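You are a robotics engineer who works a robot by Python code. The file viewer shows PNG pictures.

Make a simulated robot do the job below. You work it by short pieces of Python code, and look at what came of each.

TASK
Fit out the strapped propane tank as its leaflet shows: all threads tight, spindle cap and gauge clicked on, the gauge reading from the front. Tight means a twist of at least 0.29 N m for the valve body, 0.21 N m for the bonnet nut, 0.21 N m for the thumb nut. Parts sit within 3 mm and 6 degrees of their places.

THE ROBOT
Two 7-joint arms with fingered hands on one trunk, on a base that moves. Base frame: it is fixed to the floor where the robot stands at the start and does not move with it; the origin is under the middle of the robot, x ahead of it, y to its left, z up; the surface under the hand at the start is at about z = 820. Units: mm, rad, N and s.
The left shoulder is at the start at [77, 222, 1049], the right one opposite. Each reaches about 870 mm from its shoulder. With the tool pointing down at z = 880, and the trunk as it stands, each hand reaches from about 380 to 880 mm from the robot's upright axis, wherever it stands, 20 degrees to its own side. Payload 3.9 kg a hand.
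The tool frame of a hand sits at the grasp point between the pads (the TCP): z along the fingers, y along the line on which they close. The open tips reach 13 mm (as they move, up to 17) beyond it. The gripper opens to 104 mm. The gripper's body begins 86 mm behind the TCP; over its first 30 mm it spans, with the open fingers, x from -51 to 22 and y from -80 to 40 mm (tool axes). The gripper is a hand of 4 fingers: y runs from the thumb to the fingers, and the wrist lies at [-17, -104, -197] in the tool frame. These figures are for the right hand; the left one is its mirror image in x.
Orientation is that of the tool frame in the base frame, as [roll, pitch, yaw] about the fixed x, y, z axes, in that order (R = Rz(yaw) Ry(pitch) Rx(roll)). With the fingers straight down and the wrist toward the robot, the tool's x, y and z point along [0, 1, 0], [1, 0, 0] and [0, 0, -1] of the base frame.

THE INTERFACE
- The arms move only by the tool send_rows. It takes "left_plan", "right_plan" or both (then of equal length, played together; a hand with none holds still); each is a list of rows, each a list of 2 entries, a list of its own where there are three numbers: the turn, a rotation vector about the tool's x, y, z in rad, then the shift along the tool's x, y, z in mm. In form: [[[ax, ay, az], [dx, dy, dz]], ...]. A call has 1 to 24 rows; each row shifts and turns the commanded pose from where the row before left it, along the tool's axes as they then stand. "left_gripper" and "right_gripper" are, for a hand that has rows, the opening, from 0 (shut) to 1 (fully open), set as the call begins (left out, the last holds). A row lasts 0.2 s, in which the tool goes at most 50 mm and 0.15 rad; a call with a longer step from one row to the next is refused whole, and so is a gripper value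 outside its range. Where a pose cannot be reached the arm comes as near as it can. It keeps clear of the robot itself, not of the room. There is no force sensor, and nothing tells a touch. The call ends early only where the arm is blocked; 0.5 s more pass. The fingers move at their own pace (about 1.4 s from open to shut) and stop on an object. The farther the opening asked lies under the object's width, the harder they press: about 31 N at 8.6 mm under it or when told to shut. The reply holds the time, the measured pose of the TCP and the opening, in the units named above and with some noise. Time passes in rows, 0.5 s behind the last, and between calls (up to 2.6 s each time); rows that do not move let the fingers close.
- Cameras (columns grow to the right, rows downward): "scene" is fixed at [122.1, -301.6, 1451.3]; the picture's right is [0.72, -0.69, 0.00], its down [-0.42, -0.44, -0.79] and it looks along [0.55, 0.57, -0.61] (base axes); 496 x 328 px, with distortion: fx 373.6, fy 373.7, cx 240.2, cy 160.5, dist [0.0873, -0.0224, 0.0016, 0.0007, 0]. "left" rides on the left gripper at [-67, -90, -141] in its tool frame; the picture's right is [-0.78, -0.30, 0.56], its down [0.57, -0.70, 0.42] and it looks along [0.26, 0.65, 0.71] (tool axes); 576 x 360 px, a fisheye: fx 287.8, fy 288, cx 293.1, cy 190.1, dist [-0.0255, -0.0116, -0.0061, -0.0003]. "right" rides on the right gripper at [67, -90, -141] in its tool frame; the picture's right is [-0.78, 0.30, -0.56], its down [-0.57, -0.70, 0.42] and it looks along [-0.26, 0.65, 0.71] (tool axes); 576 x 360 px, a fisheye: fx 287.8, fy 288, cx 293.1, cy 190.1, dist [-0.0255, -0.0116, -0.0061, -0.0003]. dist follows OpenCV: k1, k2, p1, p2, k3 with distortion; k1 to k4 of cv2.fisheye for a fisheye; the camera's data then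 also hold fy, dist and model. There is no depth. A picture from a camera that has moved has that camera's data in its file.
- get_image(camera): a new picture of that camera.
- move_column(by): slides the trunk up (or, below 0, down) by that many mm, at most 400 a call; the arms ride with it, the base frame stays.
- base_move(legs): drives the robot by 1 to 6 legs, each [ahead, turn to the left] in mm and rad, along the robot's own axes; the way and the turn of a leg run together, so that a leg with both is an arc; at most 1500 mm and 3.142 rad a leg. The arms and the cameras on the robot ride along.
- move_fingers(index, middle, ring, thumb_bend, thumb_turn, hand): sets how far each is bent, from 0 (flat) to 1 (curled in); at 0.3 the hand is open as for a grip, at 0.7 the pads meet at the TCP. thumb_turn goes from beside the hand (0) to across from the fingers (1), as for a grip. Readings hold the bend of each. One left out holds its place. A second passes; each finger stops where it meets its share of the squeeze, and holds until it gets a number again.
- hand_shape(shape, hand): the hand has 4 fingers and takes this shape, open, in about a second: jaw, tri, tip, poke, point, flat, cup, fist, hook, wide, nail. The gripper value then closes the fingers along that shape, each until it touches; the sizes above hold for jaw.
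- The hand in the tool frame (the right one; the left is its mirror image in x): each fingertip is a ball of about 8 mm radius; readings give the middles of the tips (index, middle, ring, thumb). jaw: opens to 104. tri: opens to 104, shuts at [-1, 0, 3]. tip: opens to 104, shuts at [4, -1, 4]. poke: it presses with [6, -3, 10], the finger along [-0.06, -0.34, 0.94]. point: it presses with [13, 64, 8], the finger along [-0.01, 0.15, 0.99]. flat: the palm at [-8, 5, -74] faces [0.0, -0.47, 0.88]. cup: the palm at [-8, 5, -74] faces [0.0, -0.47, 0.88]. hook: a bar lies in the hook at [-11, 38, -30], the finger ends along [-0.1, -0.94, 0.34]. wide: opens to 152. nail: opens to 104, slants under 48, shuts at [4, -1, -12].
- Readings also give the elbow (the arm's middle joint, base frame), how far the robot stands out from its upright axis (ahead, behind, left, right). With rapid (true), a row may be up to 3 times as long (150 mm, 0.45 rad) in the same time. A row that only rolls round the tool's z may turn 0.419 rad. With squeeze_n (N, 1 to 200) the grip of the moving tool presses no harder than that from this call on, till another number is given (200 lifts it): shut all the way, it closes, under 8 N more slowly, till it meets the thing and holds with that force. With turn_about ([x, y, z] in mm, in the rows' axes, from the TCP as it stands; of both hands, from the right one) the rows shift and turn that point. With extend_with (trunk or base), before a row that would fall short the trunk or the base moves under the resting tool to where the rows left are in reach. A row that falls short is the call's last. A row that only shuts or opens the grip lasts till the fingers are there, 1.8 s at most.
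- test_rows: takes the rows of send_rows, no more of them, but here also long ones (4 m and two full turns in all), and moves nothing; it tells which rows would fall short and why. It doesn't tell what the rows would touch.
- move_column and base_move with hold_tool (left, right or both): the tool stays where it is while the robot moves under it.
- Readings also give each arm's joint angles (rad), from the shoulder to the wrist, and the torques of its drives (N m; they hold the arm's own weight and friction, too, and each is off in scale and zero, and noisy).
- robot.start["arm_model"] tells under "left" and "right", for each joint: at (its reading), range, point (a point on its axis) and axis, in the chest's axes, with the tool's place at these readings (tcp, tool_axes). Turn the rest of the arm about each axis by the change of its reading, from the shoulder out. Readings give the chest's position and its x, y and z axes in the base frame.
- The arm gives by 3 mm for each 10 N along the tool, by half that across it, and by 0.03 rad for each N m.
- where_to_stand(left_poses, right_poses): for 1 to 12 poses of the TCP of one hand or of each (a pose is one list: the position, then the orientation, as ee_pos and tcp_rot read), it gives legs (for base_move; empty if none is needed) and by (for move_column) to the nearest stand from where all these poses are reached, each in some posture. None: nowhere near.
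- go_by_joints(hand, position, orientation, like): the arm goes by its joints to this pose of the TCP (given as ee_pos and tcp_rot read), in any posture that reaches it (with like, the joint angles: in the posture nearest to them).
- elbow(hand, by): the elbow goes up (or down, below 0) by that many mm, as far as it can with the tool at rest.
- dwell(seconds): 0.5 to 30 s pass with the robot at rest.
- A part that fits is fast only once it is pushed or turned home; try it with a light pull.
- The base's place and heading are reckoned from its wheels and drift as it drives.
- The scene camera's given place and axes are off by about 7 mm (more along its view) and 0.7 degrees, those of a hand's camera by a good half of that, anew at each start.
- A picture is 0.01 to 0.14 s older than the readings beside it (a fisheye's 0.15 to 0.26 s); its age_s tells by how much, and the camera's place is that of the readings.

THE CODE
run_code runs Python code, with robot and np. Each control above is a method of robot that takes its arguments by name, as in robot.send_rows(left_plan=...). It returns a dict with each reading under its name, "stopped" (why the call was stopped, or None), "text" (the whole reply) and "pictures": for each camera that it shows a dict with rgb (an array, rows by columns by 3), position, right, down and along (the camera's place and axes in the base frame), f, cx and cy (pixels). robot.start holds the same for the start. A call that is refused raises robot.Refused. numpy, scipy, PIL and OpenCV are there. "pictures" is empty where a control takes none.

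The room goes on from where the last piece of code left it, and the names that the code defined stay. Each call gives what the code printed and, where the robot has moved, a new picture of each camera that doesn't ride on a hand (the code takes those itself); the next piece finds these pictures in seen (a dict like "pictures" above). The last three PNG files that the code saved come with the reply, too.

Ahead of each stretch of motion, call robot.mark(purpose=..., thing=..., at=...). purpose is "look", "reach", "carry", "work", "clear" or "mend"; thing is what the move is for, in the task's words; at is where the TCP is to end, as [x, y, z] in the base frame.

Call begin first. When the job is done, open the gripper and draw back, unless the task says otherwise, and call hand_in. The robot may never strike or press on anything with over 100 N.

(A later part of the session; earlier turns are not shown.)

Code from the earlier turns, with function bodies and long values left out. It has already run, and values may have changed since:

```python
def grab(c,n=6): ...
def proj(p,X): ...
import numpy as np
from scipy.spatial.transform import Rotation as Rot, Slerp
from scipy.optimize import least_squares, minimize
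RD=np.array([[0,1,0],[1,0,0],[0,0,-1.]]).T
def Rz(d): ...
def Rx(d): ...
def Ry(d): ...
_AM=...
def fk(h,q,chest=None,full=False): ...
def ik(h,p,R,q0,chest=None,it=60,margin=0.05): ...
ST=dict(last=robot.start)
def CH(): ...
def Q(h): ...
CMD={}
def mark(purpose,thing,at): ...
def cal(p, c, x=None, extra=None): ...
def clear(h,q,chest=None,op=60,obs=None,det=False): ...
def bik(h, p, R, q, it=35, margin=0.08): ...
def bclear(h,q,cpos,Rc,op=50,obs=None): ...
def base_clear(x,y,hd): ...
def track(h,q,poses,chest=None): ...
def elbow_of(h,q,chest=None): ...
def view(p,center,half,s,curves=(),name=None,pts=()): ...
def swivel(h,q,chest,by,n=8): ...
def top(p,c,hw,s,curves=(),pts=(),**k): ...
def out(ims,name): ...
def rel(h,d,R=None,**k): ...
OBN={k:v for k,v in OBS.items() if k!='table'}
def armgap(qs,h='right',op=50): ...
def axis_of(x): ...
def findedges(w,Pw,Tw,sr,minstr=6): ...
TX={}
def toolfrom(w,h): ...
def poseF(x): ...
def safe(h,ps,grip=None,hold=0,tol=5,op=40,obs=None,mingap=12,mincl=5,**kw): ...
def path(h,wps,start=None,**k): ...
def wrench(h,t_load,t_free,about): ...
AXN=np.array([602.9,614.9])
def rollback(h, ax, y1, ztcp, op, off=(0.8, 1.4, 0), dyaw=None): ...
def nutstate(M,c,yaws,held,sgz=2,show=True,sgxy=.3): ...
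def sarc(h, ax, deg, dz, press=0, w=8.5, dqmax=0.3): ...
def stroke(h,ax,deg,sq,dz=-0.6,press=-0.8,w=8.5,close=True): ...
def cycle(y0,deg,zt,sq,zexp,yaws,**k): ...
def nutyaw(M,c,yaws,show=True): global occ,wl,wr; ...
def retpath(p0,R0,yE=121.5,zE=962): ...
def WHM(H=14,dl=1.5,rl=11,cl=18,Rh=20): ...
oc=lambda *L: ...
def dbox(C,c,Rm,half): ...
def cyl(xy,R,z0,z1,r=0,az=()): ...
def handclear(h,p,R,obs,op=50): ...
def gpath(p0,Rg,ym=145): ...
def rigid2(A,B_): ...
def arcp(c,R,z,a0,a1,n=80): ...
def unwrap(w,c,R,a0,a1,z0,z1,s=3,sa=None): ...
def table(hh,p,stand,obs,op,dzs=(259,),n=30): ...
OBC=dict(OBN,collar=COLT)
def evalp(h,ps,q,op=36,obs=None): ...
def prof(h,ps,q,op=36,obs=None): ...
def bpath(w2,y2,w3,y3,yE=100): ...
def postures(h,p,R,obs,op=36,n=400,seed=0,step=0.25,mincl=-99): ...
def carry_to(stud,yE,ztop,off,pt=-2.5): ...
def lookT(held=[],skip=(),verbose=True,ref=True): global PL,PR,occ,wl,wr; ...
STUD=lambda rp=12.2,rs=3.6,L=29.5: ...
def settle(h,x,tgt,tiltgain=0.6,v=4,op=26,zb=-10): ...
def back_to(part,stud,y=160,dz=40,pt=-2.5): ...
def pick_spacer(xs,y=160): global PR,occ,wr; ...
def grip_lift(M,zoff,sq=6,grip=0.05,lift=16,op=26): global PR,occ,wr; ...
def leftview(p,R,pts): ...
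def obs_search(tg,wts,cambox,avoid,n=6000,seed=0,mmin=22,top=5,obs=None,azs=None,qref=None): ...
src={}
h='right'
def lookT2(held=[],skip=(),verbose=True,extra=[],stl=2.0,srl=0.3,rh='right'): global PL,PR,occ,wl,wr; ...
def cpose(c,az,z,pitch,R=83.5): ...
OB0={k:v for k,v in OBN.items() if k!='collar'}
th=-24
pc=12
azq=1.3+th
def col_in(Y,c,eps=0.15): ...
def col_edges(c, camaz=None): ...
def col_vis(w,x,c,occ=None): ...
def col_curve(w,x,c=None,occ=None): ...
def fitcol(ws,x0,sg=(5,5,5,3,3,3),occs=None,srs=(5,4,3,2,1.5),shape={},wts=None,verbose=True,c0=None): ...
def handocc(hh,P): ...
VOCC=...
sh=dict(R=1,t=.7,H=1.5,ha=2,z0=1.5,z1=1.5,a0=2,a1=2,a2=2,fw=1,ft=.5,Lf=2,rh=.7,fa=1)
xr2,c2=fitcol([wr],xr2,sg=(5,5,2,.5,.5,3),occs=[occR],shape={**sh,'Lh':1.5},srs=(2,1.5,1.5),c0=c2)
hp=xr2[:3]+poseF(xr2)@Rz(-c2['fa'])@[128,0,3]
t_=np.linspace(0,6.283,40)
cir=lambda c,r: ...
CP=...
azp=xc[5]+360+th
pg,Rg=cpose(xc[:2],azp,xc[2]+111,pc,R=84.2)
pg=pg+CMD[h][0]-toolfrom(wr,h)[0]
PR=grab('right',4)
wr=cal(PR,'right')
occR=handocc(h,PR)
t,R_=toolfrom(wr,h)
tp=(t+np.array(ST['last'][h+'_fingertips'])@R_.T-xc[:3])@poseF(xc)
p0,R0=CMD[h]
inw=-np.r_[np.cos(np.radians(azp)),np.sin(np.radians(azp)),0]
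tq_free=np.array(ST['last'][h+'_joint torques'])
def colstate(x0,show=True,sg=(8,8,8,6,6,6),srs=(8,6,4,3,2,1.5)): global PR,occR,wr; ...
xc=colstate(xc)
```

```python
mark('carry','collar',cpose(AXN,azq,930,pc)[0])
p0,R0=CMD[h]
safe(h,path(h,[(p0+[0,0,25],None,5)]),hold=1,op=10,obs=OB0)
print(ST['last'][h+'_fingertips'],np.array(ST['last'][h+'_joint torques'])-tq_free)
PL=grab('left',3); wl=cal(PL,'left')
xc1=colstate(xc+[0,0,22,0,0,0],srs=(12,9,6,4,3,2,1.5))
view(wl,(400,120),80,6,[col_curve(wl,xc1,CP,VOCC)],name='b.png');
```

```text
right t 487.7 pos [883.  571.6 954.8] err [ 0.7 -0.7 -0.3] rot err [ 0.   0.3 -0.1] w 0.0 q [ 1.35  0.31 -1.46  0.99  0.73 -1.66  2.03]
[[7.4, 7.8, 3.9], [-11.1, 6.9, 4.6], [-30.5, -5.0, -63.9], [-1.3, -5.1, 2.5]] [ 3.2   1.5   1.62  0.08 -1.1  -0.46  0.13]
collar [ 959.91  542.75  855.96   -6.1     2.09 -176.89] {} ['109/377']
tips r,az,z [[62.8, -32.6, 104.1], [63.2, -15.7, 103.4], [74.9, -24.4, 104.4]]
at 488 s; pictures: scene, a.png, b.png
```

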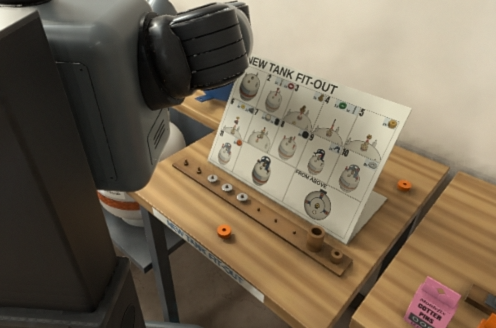

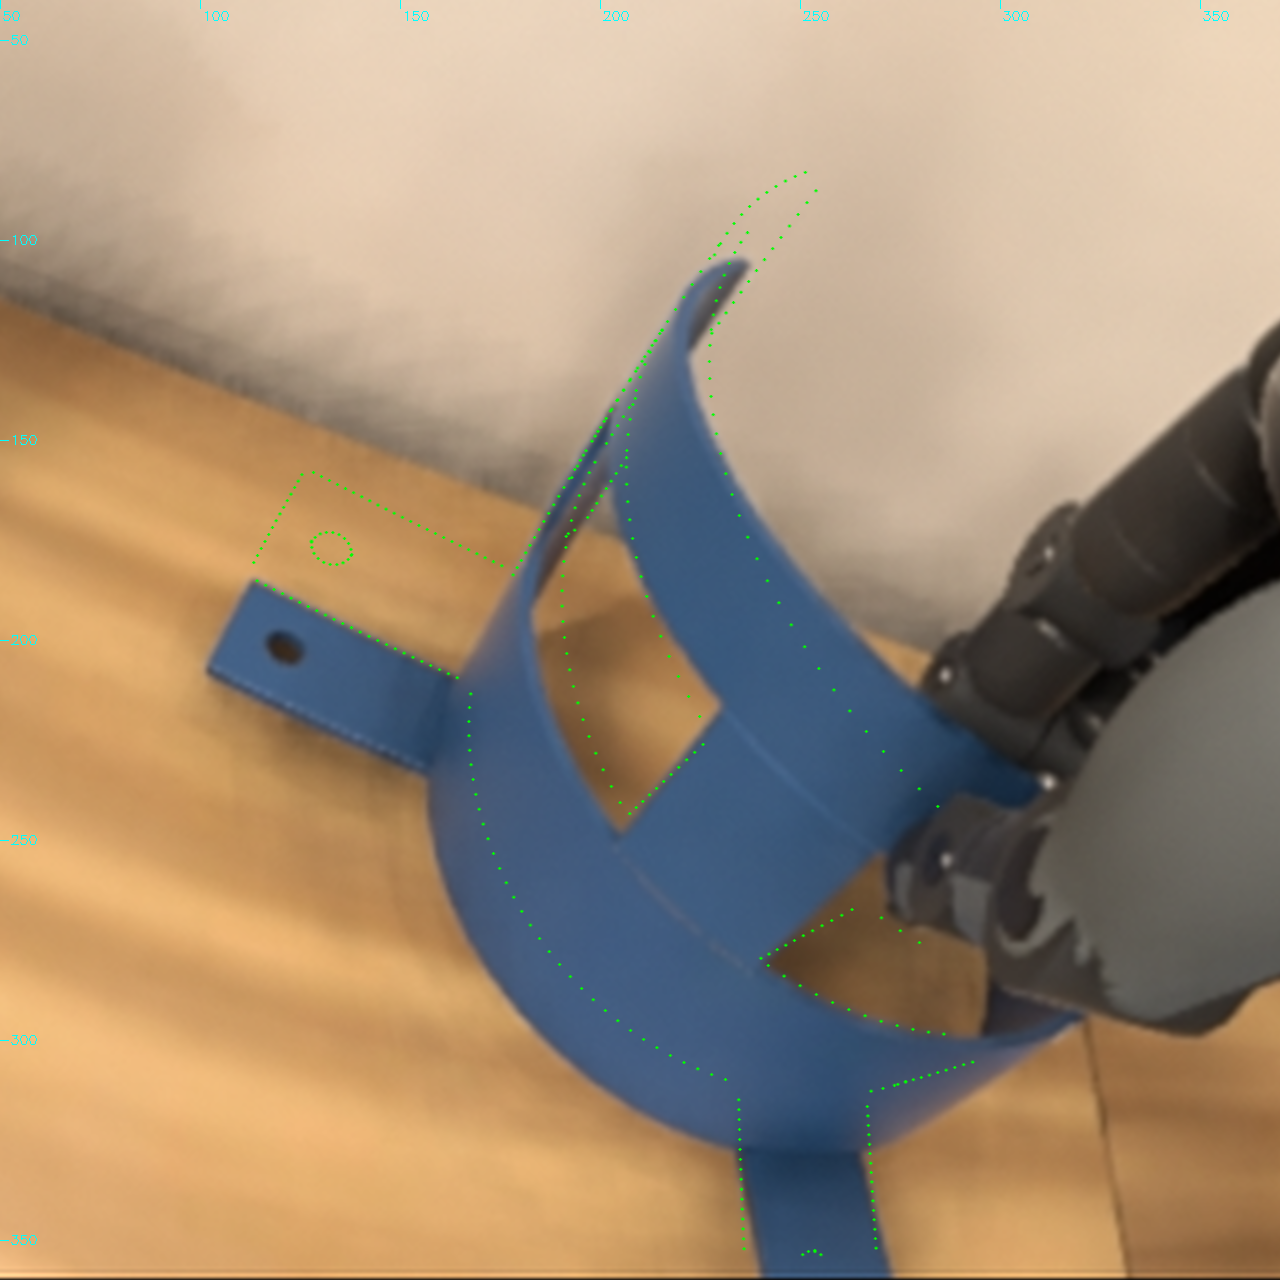

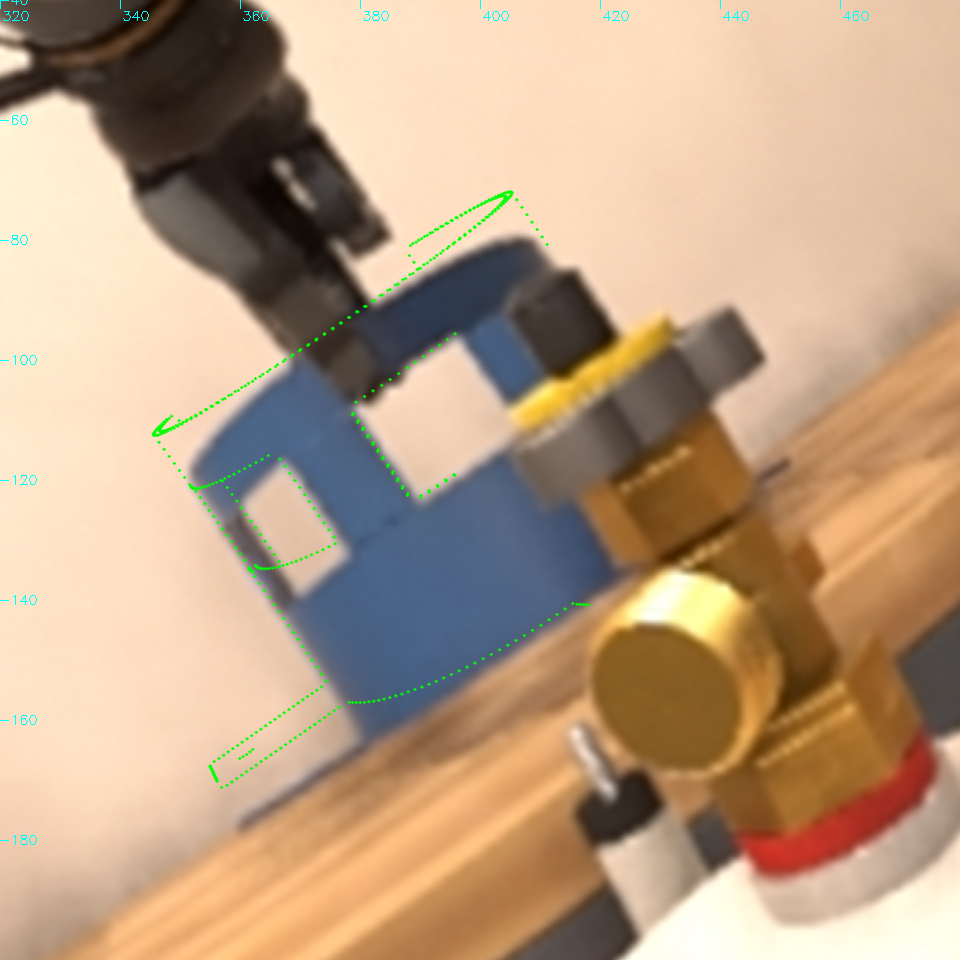

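```python
def F2x(c,F):
    n=F[:,2]; best=least_squares(lambda a:axis_of(a)-n,[0,0]).x; x=np.r_[c,best,0]; F0=poseF(x); M_=F0.T@F; x[5]=np.degrees(np.arctan2(M_[1,0],M_[0,0])); return x
def col_guess(w,hh,tilt,swing=0,dyaw=0,gp=None,az=None):
    # collar pose from the tool pose: pinch at azimuth az of the wall; tilt>0: open side hangs down relative to the tool with pitch 0
    az=th if az is None else az
    t,R_=toolfrom(w,hh); gp=np.array([84.2*np.cos(np.radians(az)),84.2*np.sin(np.radians(az)),107]) if gp is None else gp
    A=RD.T@Rz(180-az)   # collar axes in tool axes when upright
    F=R_@Rx(tilt)@Ry(swing)@Rz(dyaw)@A; return F2x(t+R_@[-1,1,3.7]-F@gp,F)
def colscore(w,x,o,sr=3):
    vis,caz=col_vis(w,x,CP,o); P,T,K=col_edges(CP,caz); F=poseF(x); u,nn,wt=findedges(w,x[:3]+P[vis]@F.T,T[vis]@F.T,sr); d=((proj(w,x[:3]+P[vis]@F.T)-u)*nn).sum(1); return ((np.abs(d)<2)*wt).sum()
sc=[(colscore(wr,col_guess(wr,h,a),occR),a) for a in np.arange(0,36,1.5)]; print(sorted(sc)[-3:])
xg=col_guess(wr,h,max(sc)[1]); print(xg)
xc1=colstate(xg,srs=(6,4,3,2,1.5))
F=poseF(xc1); low=np.vstack([col_edges(CP)[0]])@F.T+xc1[:3]; print('lowest',low[low[:,2].argmin()])
t,R_=toolfrom(wr,h); print('rel to tool',np.degrees(Rot.from_matrix(R_.T@F@(RD.T@Rz(180-th)).T).as_rotvec()))
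```

```text
[(np.float32(128.27234), np.float64(25.5)), (np.float32(168.52737), np.float64(22.5)), (np.float32(170.16333), np.float64(24.0))]
[ 941.47650966  551.31709094  828.93641931   11.56354575   -4.03013584 -175.69944847]
collar [ 943.59  546.17  832.41    9.53   -1.48 -175.59] {} ['330/360']
tips r,az,z [[76.3, -31.0, 109.5], [76.8, -17.2, 107.9], [88.2, -24.5, 105.8]]
lowest [993.23614327 413.67092391 820.64707849]
rel to tool [21.25961857 -1.65959712 -0.2799643 ]
at 488 s; pictures: a.png
```

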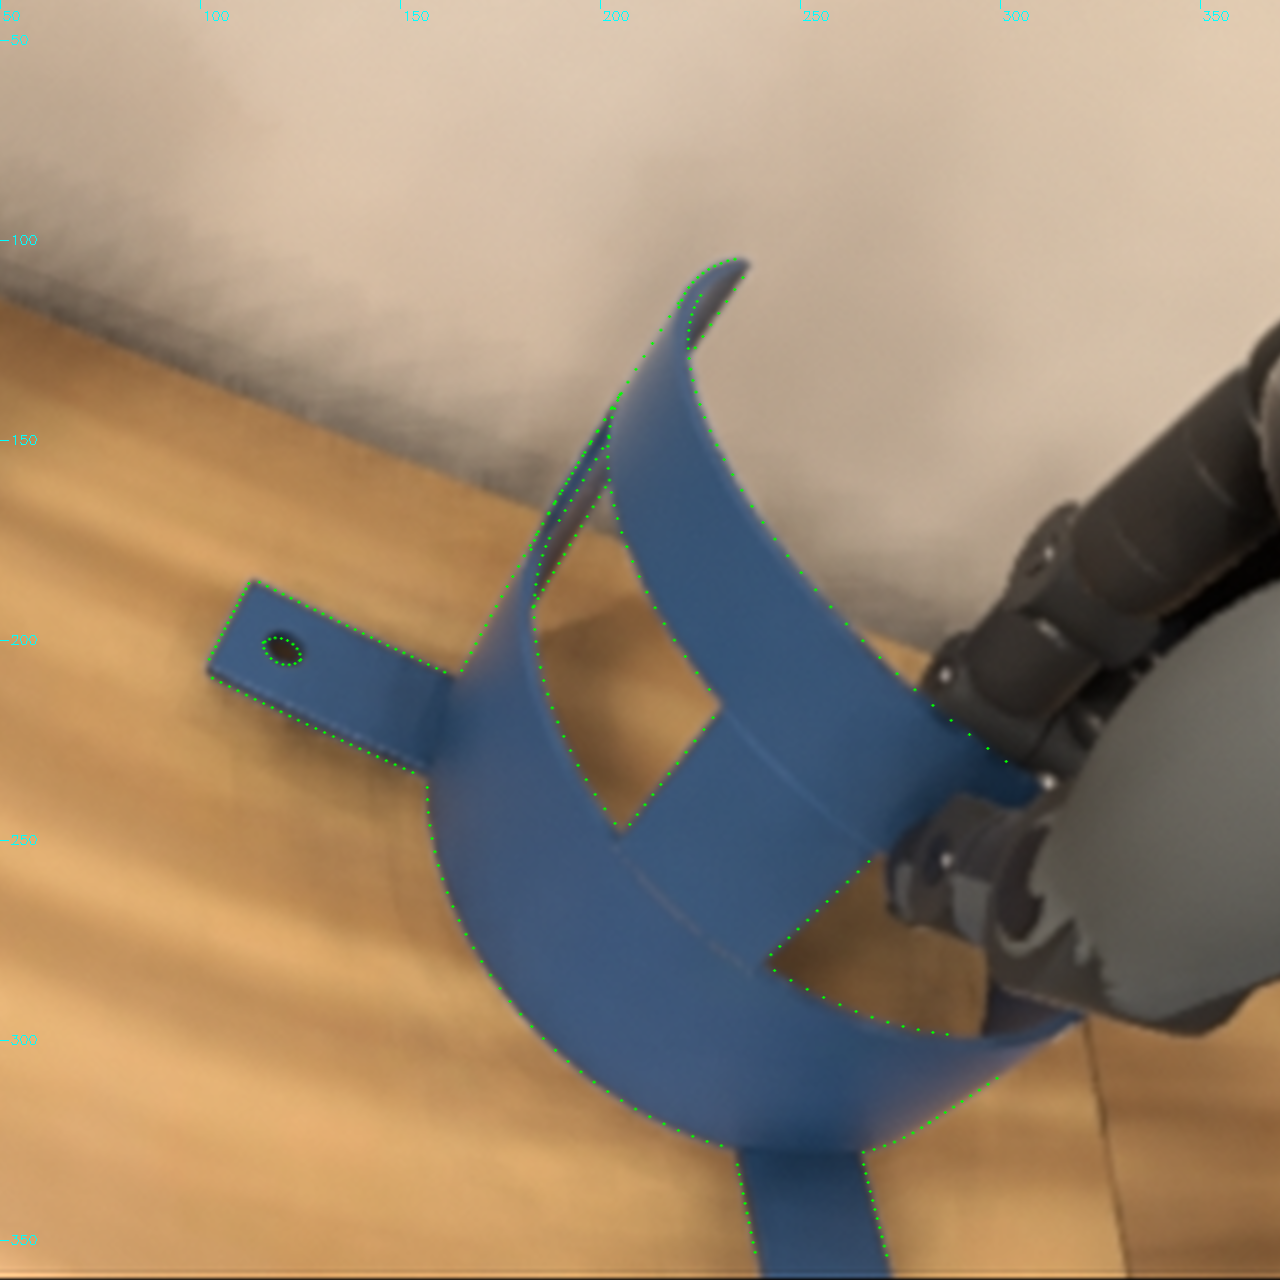

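```python
T1=[]
for i in range(8):
    r=robot.get_image(camera='scene'); 
    if h+'_joint torques' in r: T1.append(r[h+'_joint torques'])
print(len(T1), list(r.keys())[:12])
tq1=np.array(ST['last'][h+'_joint torques']) if not T1 else np.mean(T1,0)
p,R,P,A=fk(h,Q(h),None,True); Jv=np.cross(A,(p-P)/1000); tang=R[:,0]
print('d tau',(tq1-tq_free).round(2)); print('per N up',Jv[:,2].round(3)); print('per Nm about tool x',(A@tang).round(2)); print('per N inward',(Jv@inw).round(3))
qa=ik(h,p+[0,0,-25],R,Q(h))[0]; print('dq of lift',(Q(h)-qa).round(3))
print(wrench(h,tq1,tq_free,p))
print(ST['last']['text'][:1500])
```

```text
0 ['stopped', 'text', 'taken', 'pictures']
d tau [ 3.2   1.5   1.62  0.08 -1.1  -0.46  0.13]
per N up [ 0.623  0.154  0.172 -0.037 -0.175 -0.053  0.013]
per Nm about tool x [-0.51 -0.34  0.79  0.28  0.89  0.44 -0.  ]
per N inward [-0.032  0.66  -0.104 -0.407 -0.104 -0.087  0.011]
dq of lift [ 0.028  0.036  0.026  0.056  0.01  -0.043 -0.014]
(array([-1.01, -1.72,  6.94,  0.27, -0.02,  0.12]), array([1.23, 2.48, 1.2 , 0.44, 0.24, 0.36]))
time: 487.7
left_ee_pos: [476.9, 786.9, 904.7]
left_tcp_rot: [2.368, 0.048, 1.449]
left_gripper_width: 35.6
left_shape: jaw
left_bend: [0.56, 0.56, 0.56, 0.56, 1.0]
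left_fingertips: [[-9.6, 26.4, 4.5], [10.9, 26.2, 4.4], [32.4, 27.2, 0.0], [0.1, -28.0, 2.6]]
left_joint angles: [-0.066, 0.417, 0.408, 1.73, 1.719, -1.183, -1.187]
left_joint torques: [9.37, 7.09, 3.51, 8.47, 0.95, 0.46, 0.02]
left_elbow: [100.7, 520.3, 971.8]
right_ee_pos: [883.0, 571.6, 954.8]
right_tcp_rot: [2.937, 0.001, 1.226]
right_gripper_width: 0.0
right_shape: tri
right_bend: [0.7, 0.69, 1.0, 0.71, 1.0]
right_fingertips: [[7.4, 7.8, 3.9], [-11.1, 6.9, 4.6], [-30.5, -5.0, -63.9], [-1.3, -5.1, 2.5]]
right_joint angles: [1.349, 0.314, -1.461, 0.99, 0.728, -1.658, 2.03]
right_joint torques: [20.56, 5.22, 7.64, -0.65, -2.68, -0.88, 0.22]
right_elbow: [680.6, 260.9, 1183.7]
right joints allow a turn about the tool's z of: [0.349, -2.618]
trunk travel left (down, up): [-682.0, 258.0]
robot x, y, heading: [259.0, 196.9, 0.668]
stands out: [755.0, 235.0, 549.0, 296.0]
chest position: [257.3, 198.3, 1230.9]
chest axes: [[0.7858, 0.6185, -0.0011], [-0.6185, 0.7858, 0.0], [0.0009, 0.0007, 1.0]]
at 488 s; pictures: none, as the robot has not moved
```

```python
def pinch_pose(dp=(0,0,0),dpitch=0,dyaw=0,droll=0,start=None):
    p,R=start or CMD[h]; g=p+R@[-1,1,3.7]; R2=Rz(dyaw)@R@Rx(-dpitch)
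    if droll:
        f=R2[:,1].copy(); f[2]=0; f/=np.linalg.norm(f); R2=Rot.from_rotvec(f*np.radians(droll)).as_matrix()@R2
    return g+np.array(dp,float)-R2@[-1,1,3.7],R2
ps=path(h,[pinch_pose((0,0,10),18)],v=5,w=0.035); print(len(ps))
safe(h,ps,hold=2,op=10,obs=OB0)
print(ST['last'][h+'_fingertips'],np.array(ST['last'][h+'_joint torques'])-tq_free)
def colnow(tilts=np.arange(15,46,1.5),show=True,sw=(-2,)):
    global PR,wr,occR
    PR=grab('right',3); wr=cal(PR,'right'); occR=handocc(h,PR)
    sc=[(colscore(wr,col_guess(wr,h,a,s),occR),a,s) for a in tilts for s in sw]; _,a,s=max(sc)
    x,_=fitcol([wr],col_guess(wr,h,a,s),sg=(8,8,8,6,6,6),occs=[occR],srs=(7,5,4,3,2,1.5))
    t,R_=toolfrom(wr,h); F=poseF(x); tp=(t+np.array(ST['last'][h+'_fingertips'])[[0,1,3]]@R_.T-x[:3])@F
    print('tips r,az,z',np.c_[np.hypot(tp[:,0],tp[:,1]),np.degrees(np.arctan2(tp[:,1],tp[:,0])),tp[:,2]].round(1).tolist())
    low=col_edges(CP)[0]@F.T+x[:3]; print('lowest',low[low[:,2].argmin()].round(1),'rel to tool',np.degrees(Rot.from_matrix(R_.T@F@(RD.T@Rz(180-th)).T).as_rotvec()).round(1))
    if show: view(wr,(210,200),160,4,[col_curve(wr,x,CP,occR)],name='a.png')
    return x
xc2=colnow()
PL=grab('left',3); wl=cal(PL,'left'); view(wl,(400,120),80,6,[col_curve(wl,xc2,CP,VOCC)],name='b.png');
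```

```text
10
right t 490.9 pos [881.5 571.5 964.4] err [ 0.1 -1.2  0. ] rot err [0.1 0.1 0.1] w 0.0 q [ 1.37  0.22 -1.65  0.93  0.59 -1.75  2.13]
[[7.4, 7.8, 3.9], [-11.1, 6.7, 6.2], [-29.7, -3.7, -64.4], [0.6, -7.2, 2.4]] [ 4.4   1.23  0.34 -1.99 -1.62 -1.08  0.02]
collar [ 958.26  545.91  850.65    1.36   -1.94 -176.19] {} ['333/376']
tips r,az,z [[76.6, -30.9, 111.0], [76.1, -17.0, 108.9], [89.6, -25.4, 104.6]]
lowest [1005.9  410.1  844.9] rel to tool [31.7  1.   1. ]
at 491 s; pictures: scene, a.png, b.png
```

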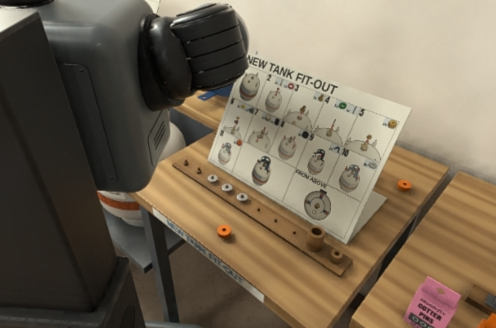

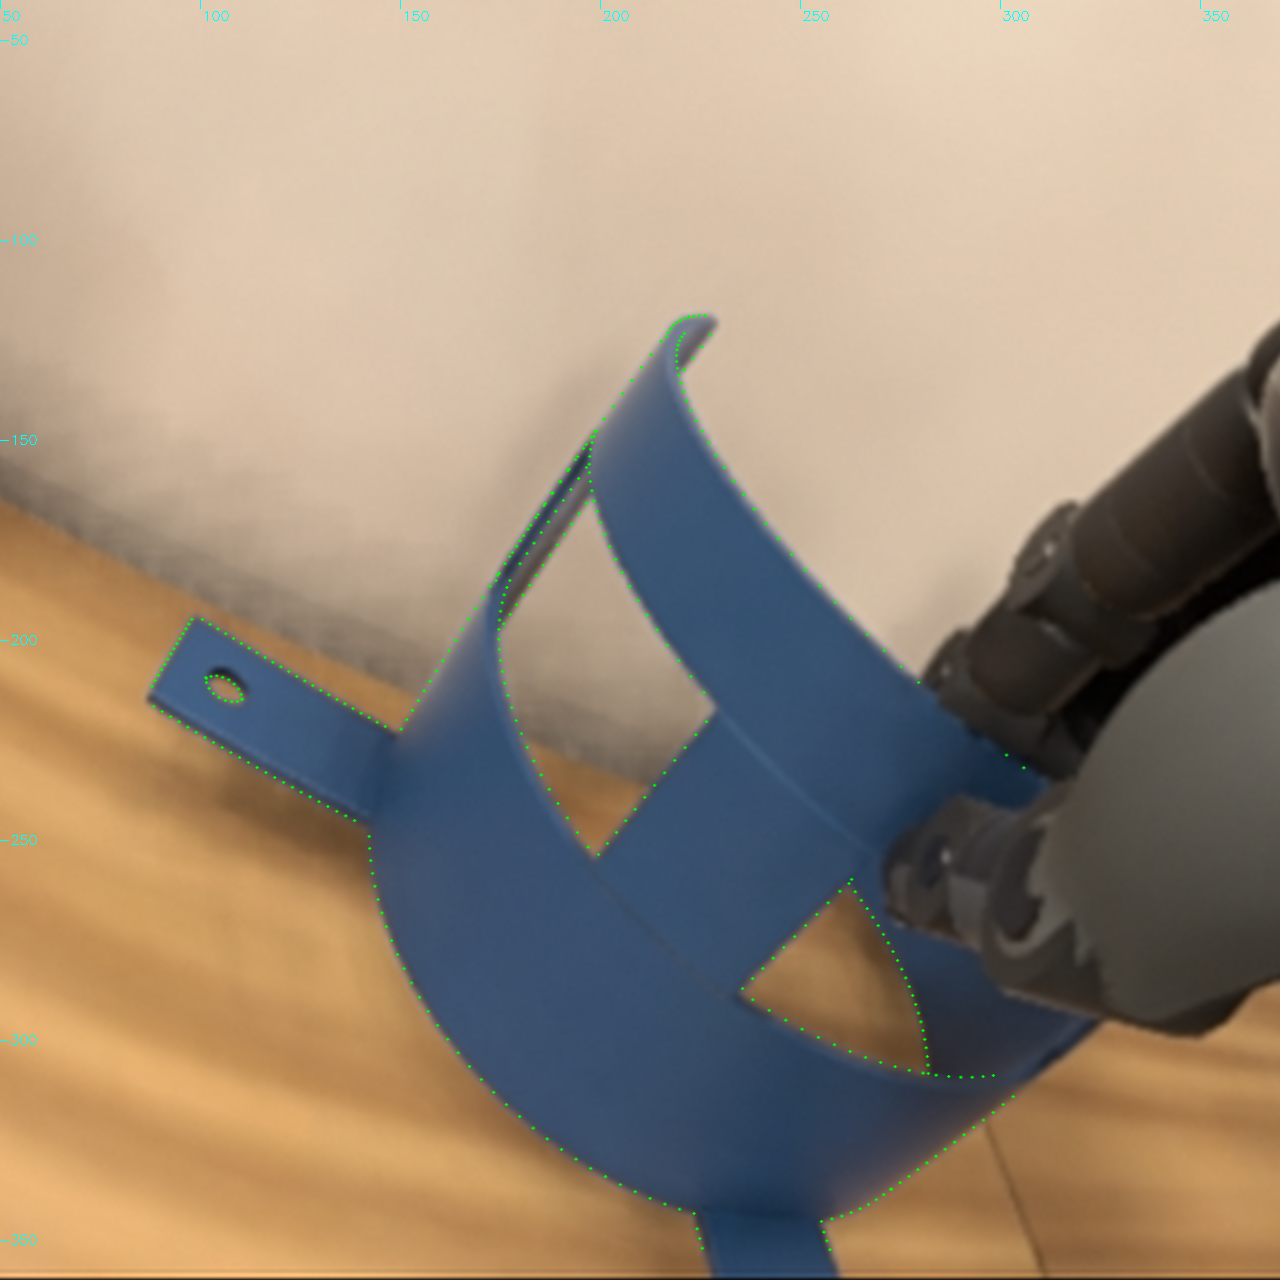

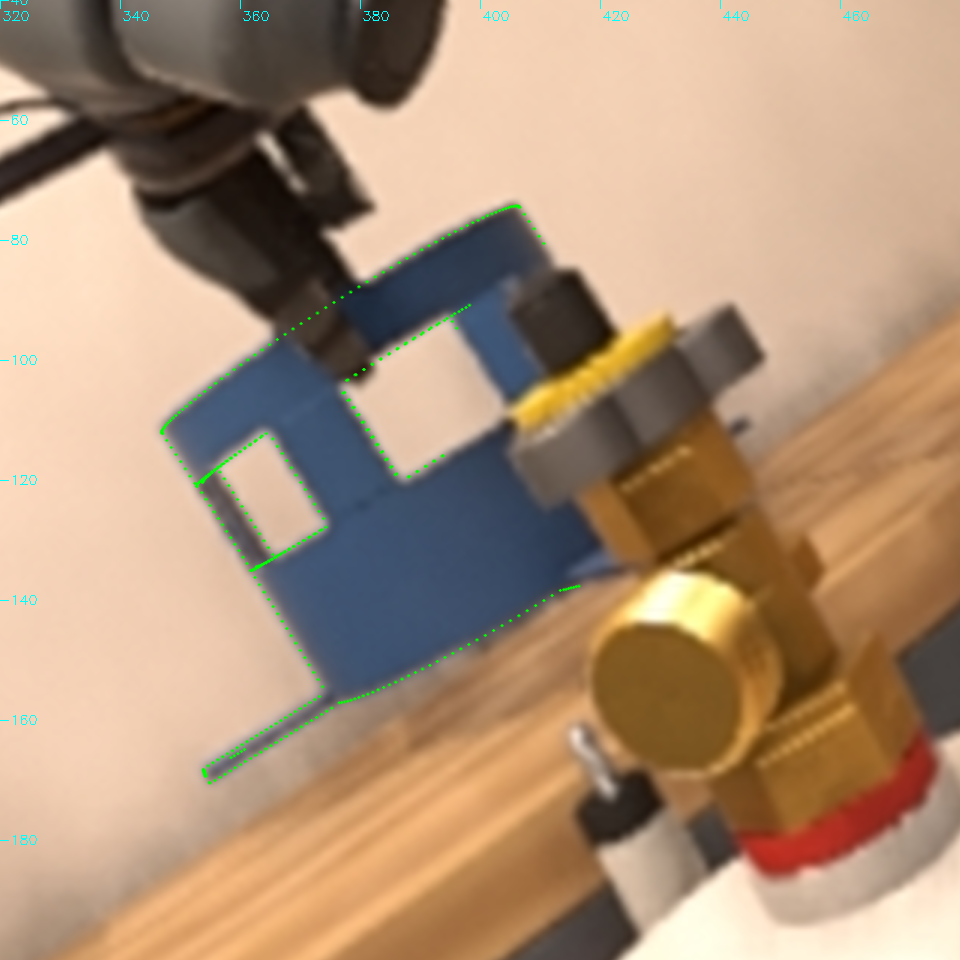

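```python
t,R_=toolfrom(wr,h); Fc=poseF(xc2); dcm=CMD[h][0]-t
Tin=(Fc.T@(CMD[h][0]-dcm-xc2[:3]),Fc.T@CMD[h][1])   # tool in collar frame
def tool_for(c,yaw,Tin=None,tilt=(0,0)):
    Tin=Tin or globals()['Tin']; F=poseF(np.r_[0,0,0,tilt,yaw]); return np.array(c,float)+F@Tin[0],F@Tin[1]
cE=np.array([np.mean([TX[k][0] for k in ('stL','stR','stB')]),0]); 
# best fit of the hole pattern to the studs
H3=lambda x:x[:3]+np.array([Rz(f)@[CP['Lh'],0,0] for f in (0,CP['fa'],-CP['fa'])])@poseF(x).T
S3=np.array([TX[k] for k in ('stB','stL','stR')])
sol=least_squares(lambda a:(H3(np.r_[a[:2],0,0,0,a[2]])-S3)[:,:2].ravel(),[603,615,1.3]); print(sol.x,sol.fun.round(2)); CT=sol.x
def colpath(zc,lag,bulge,zend=880,pw=1):
    y0=xc2[5]; y1=CT[2]; c0=xc2[:2]; c1=CT[:2]; wp=[tool_for(np.r_[c0,zc-60],y0),]
    for t_ in np.linspace(0,1,13):
        s=np.clip(t_,0,1)**lag; c=c0+(c1-c0)*s+np.array([0,1.])*bulge*np.sin(np.pi*t_); wp.append(tool_for(np.r_[c,zc],y0+(y1-y0)*t_**pw))
    wp.append(tool_for(np.r_[c1,zend],y1)); return wp
m=_AM[h]
for zc in (975,):
  for lag in (0.6,1,1.6):
    for bulge in (0,50,100):
        ps=path(h,colpath(zc,lag,bulge,823),v=22,w=0.085,rad=1.5); tr=track(h,Q(h),ps); qs=np.array([a for a,e in tr]); cl=bclear(h,qs,*CH(),10,OB0); lim=np.minimum(qs-m['rng'][:,0],m['rng'][:,1]-qs)
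        print(zc,lag,bulge,len(ps),'e %.3f lim %.2f(j%d) cl %d dq %.2f q6min %.2f q4min %.2f gap %d'%(max(e for a,e in tr),lim.min(),lim.min(0).argmin()+1,cl.min(),np.abs(np.diff(qs,axis=0)).max(),np.abs(qs[:,5]).min(),qs[:,3].min(),armgap(qs,h).min()),qs[-1].round(2))
```

```text
[602.4962974  615.31824475   1.88506529] [ 0.08 -0.06 -0.07 -0.35 -0.01  0.42]
975 0.6 0 51 e 0.001 lim 0.04(j6) cl -25 dq 0.14 q6min 0.04 q4min 0.42 gap 217 [ 1.23  0.3  -1.68  0.42 -0.15  1.57  1.04]
975 0.6 50 51 e 0.001 lim 0.06(j6) cl -23 dq 0.13 q6min 0.01 q4min 0.45 gap 217 [ 1.26  0.32 -1.77  0.45 -0.06  1.56  1.02]
975 0.6 100 51 e 0.001 lim 0.08(j6) cl -21 dq 0.13 q6min 0.04 q4min 0.46 gap 217 [ 1.27  0.32 -1.83  0.46 -0.    1.55  1.01]
975 1 0 50 e 0.001 lim 0.11(j6) cl -25 dq 0.16 q6min 0.05 q4min 0.41 gap 217 [ 1.23  0.3  -1.66  0.41 -0.17  1.57  1.05]
975 1 50 50 e 0.001 lim 0.11(j6) cl -23 dq 0.15 q6min 0.01 q4min 0.44 gap 217 [ 1.25  0.31 -1.77  0.44 -0.07  1.56  1.03]
975 1 100 50 e 0.001 lim 0.11(j6) cl -21 dq 0.13 q6min 0.04 q4min 0.46 gap 217 [ 1.27  0.32 -1.83  0.46 -0.    1.55  1.01]
975 1.6 0 50 e 0.001 lim 0.11(j6) cl -25 dq 0.16 q6min 0.02 q4min 0.41 gap 217 [ 1.22  0.3  -1.64  0.41 -0.2   1.58  1.05]
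975 1.6 50 50 e 0.001 lim 0.12(j6) cl -24 dq 0.14 q6min 0.03 q4min 0.44 gap 217 [ 1.25  0.31 -1.76  0.44 -0.08  1.56  1.03]
975 1.6 100 50 e 0.001 lim 0.12(j6) cl -21 dq 0.13 q6min 0.00 q4min 0.46 gap 217 [ 1.27  0.32 -1.83  0.46 -0.    1.55  1.01]
at 491 s; pictures: none, as the robot has not moved
```

```python
ps=path(h,colpath(975,1,50,823),v=22,w=0.085,rad=1.5); qs=prof(h,ps,Q(h),op=10,obs=OB0)
for i in range(0,len(ps),3): print(i,ps[i][0].round(),qs[i].round(2),elbow_of(h,qs[i]).round(),fk(h,qs[i],None,True)[2][5].round(),clear(h,qs[i],None,10,OB0,True))
c_,R__,hf=OBN['leaf']; print([ (c_+R__@(hf*np.array(s))).round() for s in ((1,1,0),(1,-1,0),(-1,1,0),(-1,-1,0))])
```

```text
[ 80.  85.  91.  98. 105. 110. 107. 103.  99.  98.  97.  98.  98.  98.  98.  98.  98.  98.  98.  96.  93.  89.  83.  75.  66.  58.  48.  40.  34.  31.  32.  33.  36.  42.  47.
  52.  57.  60.  63.  64.  65.  63.  56.  45.  29.  13.  -2. -16. -24. -22.] [680. 582. 944.] {'leaf': (-24, 11), 'vbody': (55, 24), 'wheel': (41, 24), 'cap': (55, 24)} [ 689.  241. 1154.]
0 [881. 573. 975.] [ 1.39  0.21 -1.65  0.92  0.6  -1.76  2.12] [ 661.  284. 1179.] [ 697.  622. 1092.] {}
3 [ 880.  577. 1041.] [ 1.48  0.27 -1.61  1.01  0.61 -1.85  2.04] [ 670.  283. 1211.] [ 693.  628. 1153.] {}
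6 [ 867.  576. 1084.] [ 1.53  0.39 -1.56  1.22  0.6  -1.89  2.  ] [ 690.  264. 1236.] [ 677.  612. 1196.] {}
9 [ 836.  573. 1085.] [ 1.51  0.56 -1.57  1.57  0.5  -1.82  1.98] [ 719.  221. 1246.] [ 643.  560. 1197.] {}
12 [ 808.  569. 1085.] [ 1.49  0.72 -1.59  1.82  0.4  -1.67  1.94] [ 737.  181. 1255.] [ 625.  507. 1197.] {}
15 [ 787.  564. 1085.] [ 1.48  0.87 -1.62  2.    0.29 -1.46  1.88] [ 748.  138. 1263.] [ 625.  458. 1197.] {}
18 [ 769.  559. 1085.] [ 1.46  1.02 -1.64  2.1   0.17 -1.19  1.82] [ 753.   95. 1270.] [ 639.  416. 1197.] {}
21 [ 756.  555. 1085.] [ 1.42  1.16 -1.65  2.14  0.06 -0.86  1.76] [ 751.   55. 1275.] [ 667.  384. 1197.] {}
24 [ 746.  552. 1085.] [ 1.39  1.25 -1.63  2.09 -0.03 -0.5   1.71] [ 747.   28. 1275.] [ 703.  364. 1197.] {'leaf': (66, 16)}
27 [ 738.  551. 1085.] [ 1.33  1.27 -1.57  1.98 -0.11 -0.13  1.66] [ 746.   18. 1268.] [ 743.  358. 1197.] {'leaf': (40, 17)}
30 [ 730.  552. 1085.] [ 1.29  1.23 -1.52  1.83 -0.12  0.22  1.57] [ 748.   27. 1258.] [ 784.  367. 1197.] {'leaf': (32, 17)}
33 [ 721.  556. 1085.] [ 1.32  1.13 -1.53  1.64 -0.11  0.56  1.48] [ 752.   54. 1253.] [ 820.  390. 1197.] {'leaf': (42, 16)}
36 [ 710.  563. 1085.] [ 1.37  0.99 -1.56  1.41 -0.11  0.88  1.41] [ 753.   97. 1249.] [ 848.  427. 1197.] {'leaf': (57, 14)}
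39 [ 696.  572. 1085.] [ 1.42  0.8  -1.6   1.14 -0.11  1.19  1.33] [ 745.  152. 1243.] [ 863.  475. 1197.] {'leaf': (64, 13)}
42 [ 682.  581. 1071.] [ 1.45  0.59 -1.66  0.84 -0.1   1.47  1.24] [ 724.  210. 1228.] [ 866.  523. 1183.] {'leaf': (56, 11)}
45 [ 680.  582. 1010.] [ 1.37  0.51 -1.69  0.75 -0.1   1.47  1.15] [ 714.  220. 1196.] [ 865.  524. 1122.] {'leaf': (13, 11)}
48 [680. 582. 944.] [ 1.27  0.36 -1.75  0.51 -0.08  1.53  1.04] [ 689.  241. 1154.] [ 864.  524. 1056.] {'leaf': (-24, 11), 'vbody': (55, 24), 'wheel': (41, 24), 'cap': (55, 24)}
[array([ 806., -104., 1084.]), array([ 655., -109.,  823.]), array([ 793.,  318., 1084.]), array([642., 313., 823.])]
at 491 s; pictures: none, as the robot has not moved
```

```python
pF,RF=tool_for(np.r_[CT[:2],822],CT[2]); rng=np.random.default_rng(1); chn=CH()
def best_post(p,R,ch,obs,op=20,n=500,show=3):
    q0=rng.uniform(m['rng'][:,0],m['rng'][:,1],(n,7))*[.6,.7,.8,1,1,1,1]+[.4,.3,0,0,0,0,0]
    q,e=bik(h,np.tile((p-ch[0])@ch[1],(n,1)),np.tile(ch[1].T@R,(n,1,1)),q0); q=q[e<3e-3]
    if not len(q): print('   none'); return
    cl=bclear(h,q,*ch,op,obs)
    for s in (1,-1):
        k=np.where(np.sign(q[:,5])==s)[0]
        if len(k): i=k[cl[k].argmax()]; print('    cl %d'%cl[i],q[i].round(2))
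for dz in (20,0,-40):
    print(dz); best_post(pF,RF,(chn[0]+[0,0,dz],chn[1]),OB0)
b=np.array(ST['last']['robot x, y, heading']); 
for fw,tn in ((40,0),(80,0),(0,10),(0,20),(40,10),(40,20)):
    st_=(b[0]+fw*np.cos(b[2]),b[1]+fw*np.sin(b[2]),np.degrees(b[2])+tn)
    print(fw,tn,'base',base_clear(*st_) if 'base_clear' in globals() else ''); best_post(pF,RF,(np.r_[st_[:2],chn[0][2]],Rz(st_[2])),OB0)
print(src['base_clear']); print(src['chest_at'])
```

```text
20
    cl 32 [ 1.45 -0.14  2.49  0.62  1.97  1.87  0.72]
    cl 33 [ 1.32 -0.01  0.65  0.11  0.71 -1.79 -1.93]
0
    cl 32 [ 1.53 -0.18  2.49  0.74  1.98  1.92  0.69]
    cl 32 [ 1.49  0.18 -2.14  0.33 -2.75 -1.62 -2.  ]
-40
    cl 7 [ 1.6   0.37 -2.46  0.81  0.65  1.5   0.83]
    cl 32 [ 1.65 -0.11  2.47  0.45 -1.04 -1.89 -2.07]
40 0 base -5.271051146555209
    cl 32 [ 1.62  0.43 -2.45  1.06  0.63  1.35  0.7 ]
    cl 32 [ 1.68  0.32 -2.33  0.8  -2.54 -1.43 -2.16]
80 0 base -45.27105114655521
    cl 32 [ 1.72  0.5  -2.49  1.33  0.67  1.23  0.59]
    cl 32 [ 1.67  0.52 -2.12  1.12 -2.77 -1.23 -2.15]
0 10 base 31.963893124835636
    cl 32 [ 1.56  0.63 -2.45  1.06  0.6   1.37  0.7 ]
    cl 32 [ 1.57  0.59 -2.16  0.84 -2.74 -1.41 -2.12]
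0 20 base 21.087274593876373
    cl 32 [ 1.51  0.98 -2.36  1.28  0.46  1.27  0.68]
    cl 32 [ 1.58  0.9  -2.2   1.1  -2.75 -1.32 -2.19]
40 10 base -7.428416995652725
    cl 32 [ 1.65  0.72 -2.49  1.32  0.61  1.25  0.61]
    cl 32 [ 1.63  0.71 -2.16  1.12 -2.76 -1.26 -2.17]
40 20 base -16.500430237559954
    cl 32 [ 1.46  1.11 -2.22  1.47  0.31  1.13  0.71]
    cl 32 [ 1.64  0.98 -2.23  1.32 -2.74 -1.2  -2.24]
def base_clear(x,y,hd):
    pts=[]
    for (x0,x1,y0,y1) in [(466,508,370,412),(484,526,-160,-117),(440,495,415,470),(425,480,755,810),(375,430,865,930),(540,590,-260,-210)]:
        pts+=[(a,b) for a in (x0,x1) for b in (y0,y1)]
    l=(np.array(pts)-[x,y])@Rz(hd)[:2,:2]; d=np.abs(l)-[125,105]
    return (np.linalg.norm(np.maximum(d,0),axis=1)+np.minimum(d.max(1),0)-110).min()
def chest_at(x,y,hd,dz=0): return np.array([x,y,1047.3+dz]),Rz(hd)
at 491 s; pictures: none, as the robot has not moved
```

```python
for dz in (0,-15,-30):
  ch=(chn[0]+[0,0,dz],chn[1]); q=ik(h,pF,RF,qs[-1],ch)[0]; print('dz',dz)
  for k in range(14):
    pp,RR,pts,axs=fk(h,q,ch,True); J=np.vstack([np.cross(axs,pp-pts).T/200,axs.T]); nv=np.linalg.svd(J)[2][-1]; nv*=-np.sign(nv[2])
    if k%2==0 or q[2]<-2.3: print('  ',q.round(2),pts[3].round(),clear(h,q,ch,10,OB0,True).get('leaf'))
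    q,e=ik(h,pF,RF,q+nv*0.12,ch)
    if e>2e-3: break
```

```text
dz 0
   [ 1.25  0.31 -1.77  0.44 -0.07  1.56  1.02] [ 679.  248. 1145.] (-22, 11)
   [ 1.3   0.32 -1.93  0.49  0.09  1.54  0.99] [ 684.  248. 1155.] (-19, 11)
   [ 1.35  0.33 -2.09  0.53  0.25  1.53  0.95] [ 687.  250. 1166.] (-14, 11)
   [ 1.4   0.32 -2.24  0.58  0.41  1.52  0.9 ] [ 688.  254. 1178.] (-5, 11)
   [ 1.43  0.32 -2.32  0.6   0.49  1.52  0.87] [ 687.  256. 1184.] (-1, 11)
   [ 1.45  0.31 -2.4   0.62  0.57  1.52  0.85] [ 686.  260. 1190.] (5, 11)
   [ 1.48  0.29 -2.48  0.64  0.65  1.53  0.82] [ 684.  263. 1195.] (10, 11)
   [ 1.49  0.29 -2.52  0.65  0.69  1.53  0.81] [ 684.  265. 1198.] (12, 11)
   [ 1.49  0.29 -2.52  0.65  0.69  1.53  0.81] [ 683.  265. 1198.] (12, 11)
   [ 1.49  0.29 -2.52  0.65  0.69  1.53  0.81] [ 683.  265. 1198.] (12, 11)
   [ 1.49  0.29 -2.52  0.65  0.69  1.53  0.81] [ 683.  265. 1198.] (12, 11)
dz -15
   [ 1.28  0.36 -1.74  0.53 -0.08  1.53  1.05] [ 690.  240. 1141.] (-28, 11)
   [ 1.33  0.38 -1.9   0.57  0.08  1.51  1.01] [ 694.  241. 1153.] (-25, 11)
   [ 1.38  0.38 -2.06  0.62  0.23  1.5   0.96] [ 695.  244. 1166.] (-18, 11)
   [ 1.44  0.37 -2.22  0.66  0.39  1.49  0.91] [ 695.  249. 1178.] (-8, 11)
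   [ 1.5   0.35 -2.37  0.7   0.55  1.5   0.86] [ 692.  256. 1191.] (2, 11)
   [ 1.52  0.33 -2.45  0.71  0.63  1.51  0.83] [ 690.  261. 1197.] (8, 11)
   [ 1.55  0.31 -2.52  0.73  0.7   1.52  0.81] [ 688.  264. 1201.] (13, 11)
   [ 1.55  0.31 -2.52  0.73  0.7   1.52  0.81] [ 688.  265. 1201.] (13, 11)
   [ 1.55  0.31 -2.52  0.73  0.7   1.52  0.81] [ 688.  265. 1201.] (13, 11)
   [ 1.55  0.31 -2.52  0.73  0.7   1.52  0.81] [ 688.  265. 1201.] (13, 11)
dz -30
   [ 1.3   0.41 -1.72  0.6  -0.1   1.51  1.08] [ 698.  233. 1137.] (-35, 9)
   [ 1.35  0.42 -1.88  0.64  0.06  1.49  1.03] [ 701.  236. 1149.] (-29, 11)
   [ 1.41  0.42 -2.04  0.68  0.22  1.48  0.98] [ 702.  239. 1163.] (-22, 11)
   [ 1.47  0.4  -2.2   0.72  0.38  1.48  0.92] [ 701.  245. 1177.] (-12, 11)
   [ 1.53  0.38 -2.35  0.75  0.53  1.49  0.87] [ 697.  253. 1190.] (0, 11)
   [ 1.56  0.36 -2.43  0.77  0.61  1.5   0.84] [ 694.  258. 1196.] (6, 11)
   [ 1.59  0.34 -2.51  0.79  0.69  1.51  0.81] [ 691.  263. 1201.] (12, 11)
   [ 1.59  0.34 -2.52  0.79  0.7   1.51  0.81] [ 690.  263. 1202.] (12, 11)
   [ 1.59  0.34 -2.52  0.79  0.7   1.51  0.81] [ 690.  263. 1202.] (12, 11)
   [ 1.59  0.34 -2.52  0.79  0.7   1.51  0.81] [ 690.  263. 1202.] (12, 11)
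at 491 s; pictures: none, as the robot has not moved
```

```python
b=np.array(ST['last']['robot x, y, heading']); zc=972
up=path(h,[tool_for(np.r_[xc2[:2],zc],xc2[5])],v=22); qU=track(h,Q(h),up)[-1][0]
def simturn(tn,bulge=0,zend=822,show=False):
    Rt=Rz(tn); bb=np.r_[b[:2],0]; ch=(Rt@(chn[0]-bb)+bb,Rt@chn[1]); c0=(Rt@(np.r_[xc2[:2],0]-bb)+bb)[:2]; y0=xc2[5]+tn
    st_=(Rt@(up[-1][0]-bb)+bb,Rt@up[-1][1]); wp=[]
    for t_ in np.linspace(0,1,13)[1:]:
        c=c0+(CT[:2]-c0)*t_+np.array([0,1.])*bulge*np.sin(np.pi*t_); wp.append(tool_for(np.r_[c,zc],y0+(CT[2]-y0)*t_))
    wp.append(tool_for(np.r_[CT[:2],zend],CT[2]))
    ps=path(h,wp,start=st_,v=22,w=0.085,rad=1.5); tr=track(h,qU,ps,ch); qs=np.array([a for a,e in tr]); cl=bclear(h,qs,*ch,10,OB0); lim=np.minimum(qs-m['rng'][:,0],m['rng'][:,1]-qs)
    print(tn,bulge,c0.round(),'e %.3f lim %.2f(j%d) cl %d@%d/%d end %d dq %.2f q4min %.2f'%(max(e for a,e in tr),lim.min(),lim.min(0).argmin()+1,cl.min(),cl.argmin(),len(cl),cl[-1],np.abs(np.diff(qs,axis=0)).max(),qs[:,3].min()),qs[-1].round(2),elbow_of(h,qs[-1],ch).round(),'base %d'%base_clear(b[0],b[1],np.degrees(b[2])+tn))
    q2=swivel(h,qs[-1],ch,60); print('     elbow +60',q2.round(2),clear(h,q2,ch,10,OB0,True))
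    qL,e=ik('left',*CMD['left'],Q('left'),ch); print('     left',qL.round(2),e.round(4),round(clear('left',qL,ch,36,OBC)))
for tn in (10,14,18,22): simturn(tn)
```

```text
10 0 [887. 662.] e 0.001 lim 0.11(j6) cl -49@42/43 end -49 dq 0.17 q4min 0.84 [ 1.05  0.69 -1.36  0.84 -0.4   1.41  1.13] [ 731.  219. 1138.] base 31
     elbow +60 [ 1.31  0.74 -1.95  0.96  0.13  1.34  0.92] {'leaf': (-5, 11), 'vbody': (48, 24), 'wheel': (36, 24), 'cap': (55, 24), 'outlet': (79, 24)}
     left [ 0.13  0.39  0.21  1.62  1.66 -1.17 -1.18] 0.0 37
14 0 [853. 705.] e 0.001 lim 0.11(j6) cl -49@41/42 end -49 dq 0.20 q4min 0.94 [ 0.94  0.8  -1.22  0.94 -0.49  1.4   1.17] [ 741.  213. 1130.] base 28
     elbow +60 [ 1.2   0.87 -1.76  1.04 -0.03  1.3   0.97] {'leaf': (-10, 11), 'vbody': (48, 24), 'wheel': (36, 24), 'cap': (55, 24), 'outlet': (79, 24)}
     left [ 0.2   0.37  0.14  1.57  1.65 -1.17 -1.19] 0.0 37
18 0 [816. 745.] e 0.001 lim 0.11(j6) cl -49@40/41 end -49 dq 0.31 q4min 1.02 [ 0.82  0.88 -1.05  1.02 -0.58  1.39  1.22] [ 746.  209. 1120.] base 23
     elbow +60 [ 1.08  0.99 -1.6   1.11 -0.14  1.28  1.02] {'leaf': (-12, 11), 'vbody': (48, 24), 'wheel': (36, 24), 'cap': (55, 24), 'outlet': (79, 24)}
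     left [ 0.28  0.34  0.07  1.51  1.63 -1.17 -1.2 ] 0.0003 37
22 0 [777. 782.] e 0.001 lim 0.11(j6) cl -55@39/40 end -55 dq 0.39 q4min 1.08 [ 0.67  0.93 -0.87  1.08 -0.67  1.4   1.26] [ 748.  206. 1108.] base 17
     elbow +60 [ 0.93  1.09 -1.4   1.17 -0.25  1.28  1.07] {'leaf': (-17, 9), 'vbody': (48, 24), 'wheel': (36, 24), 'cap': (55, 24), 'outlet': (79, 24)}
     left [ 0.36  0.31  0.01  1.44  1.62 -1.17 -1.21] 0.0 37
at 491 s; pictures: none, as the robot has not moved
```

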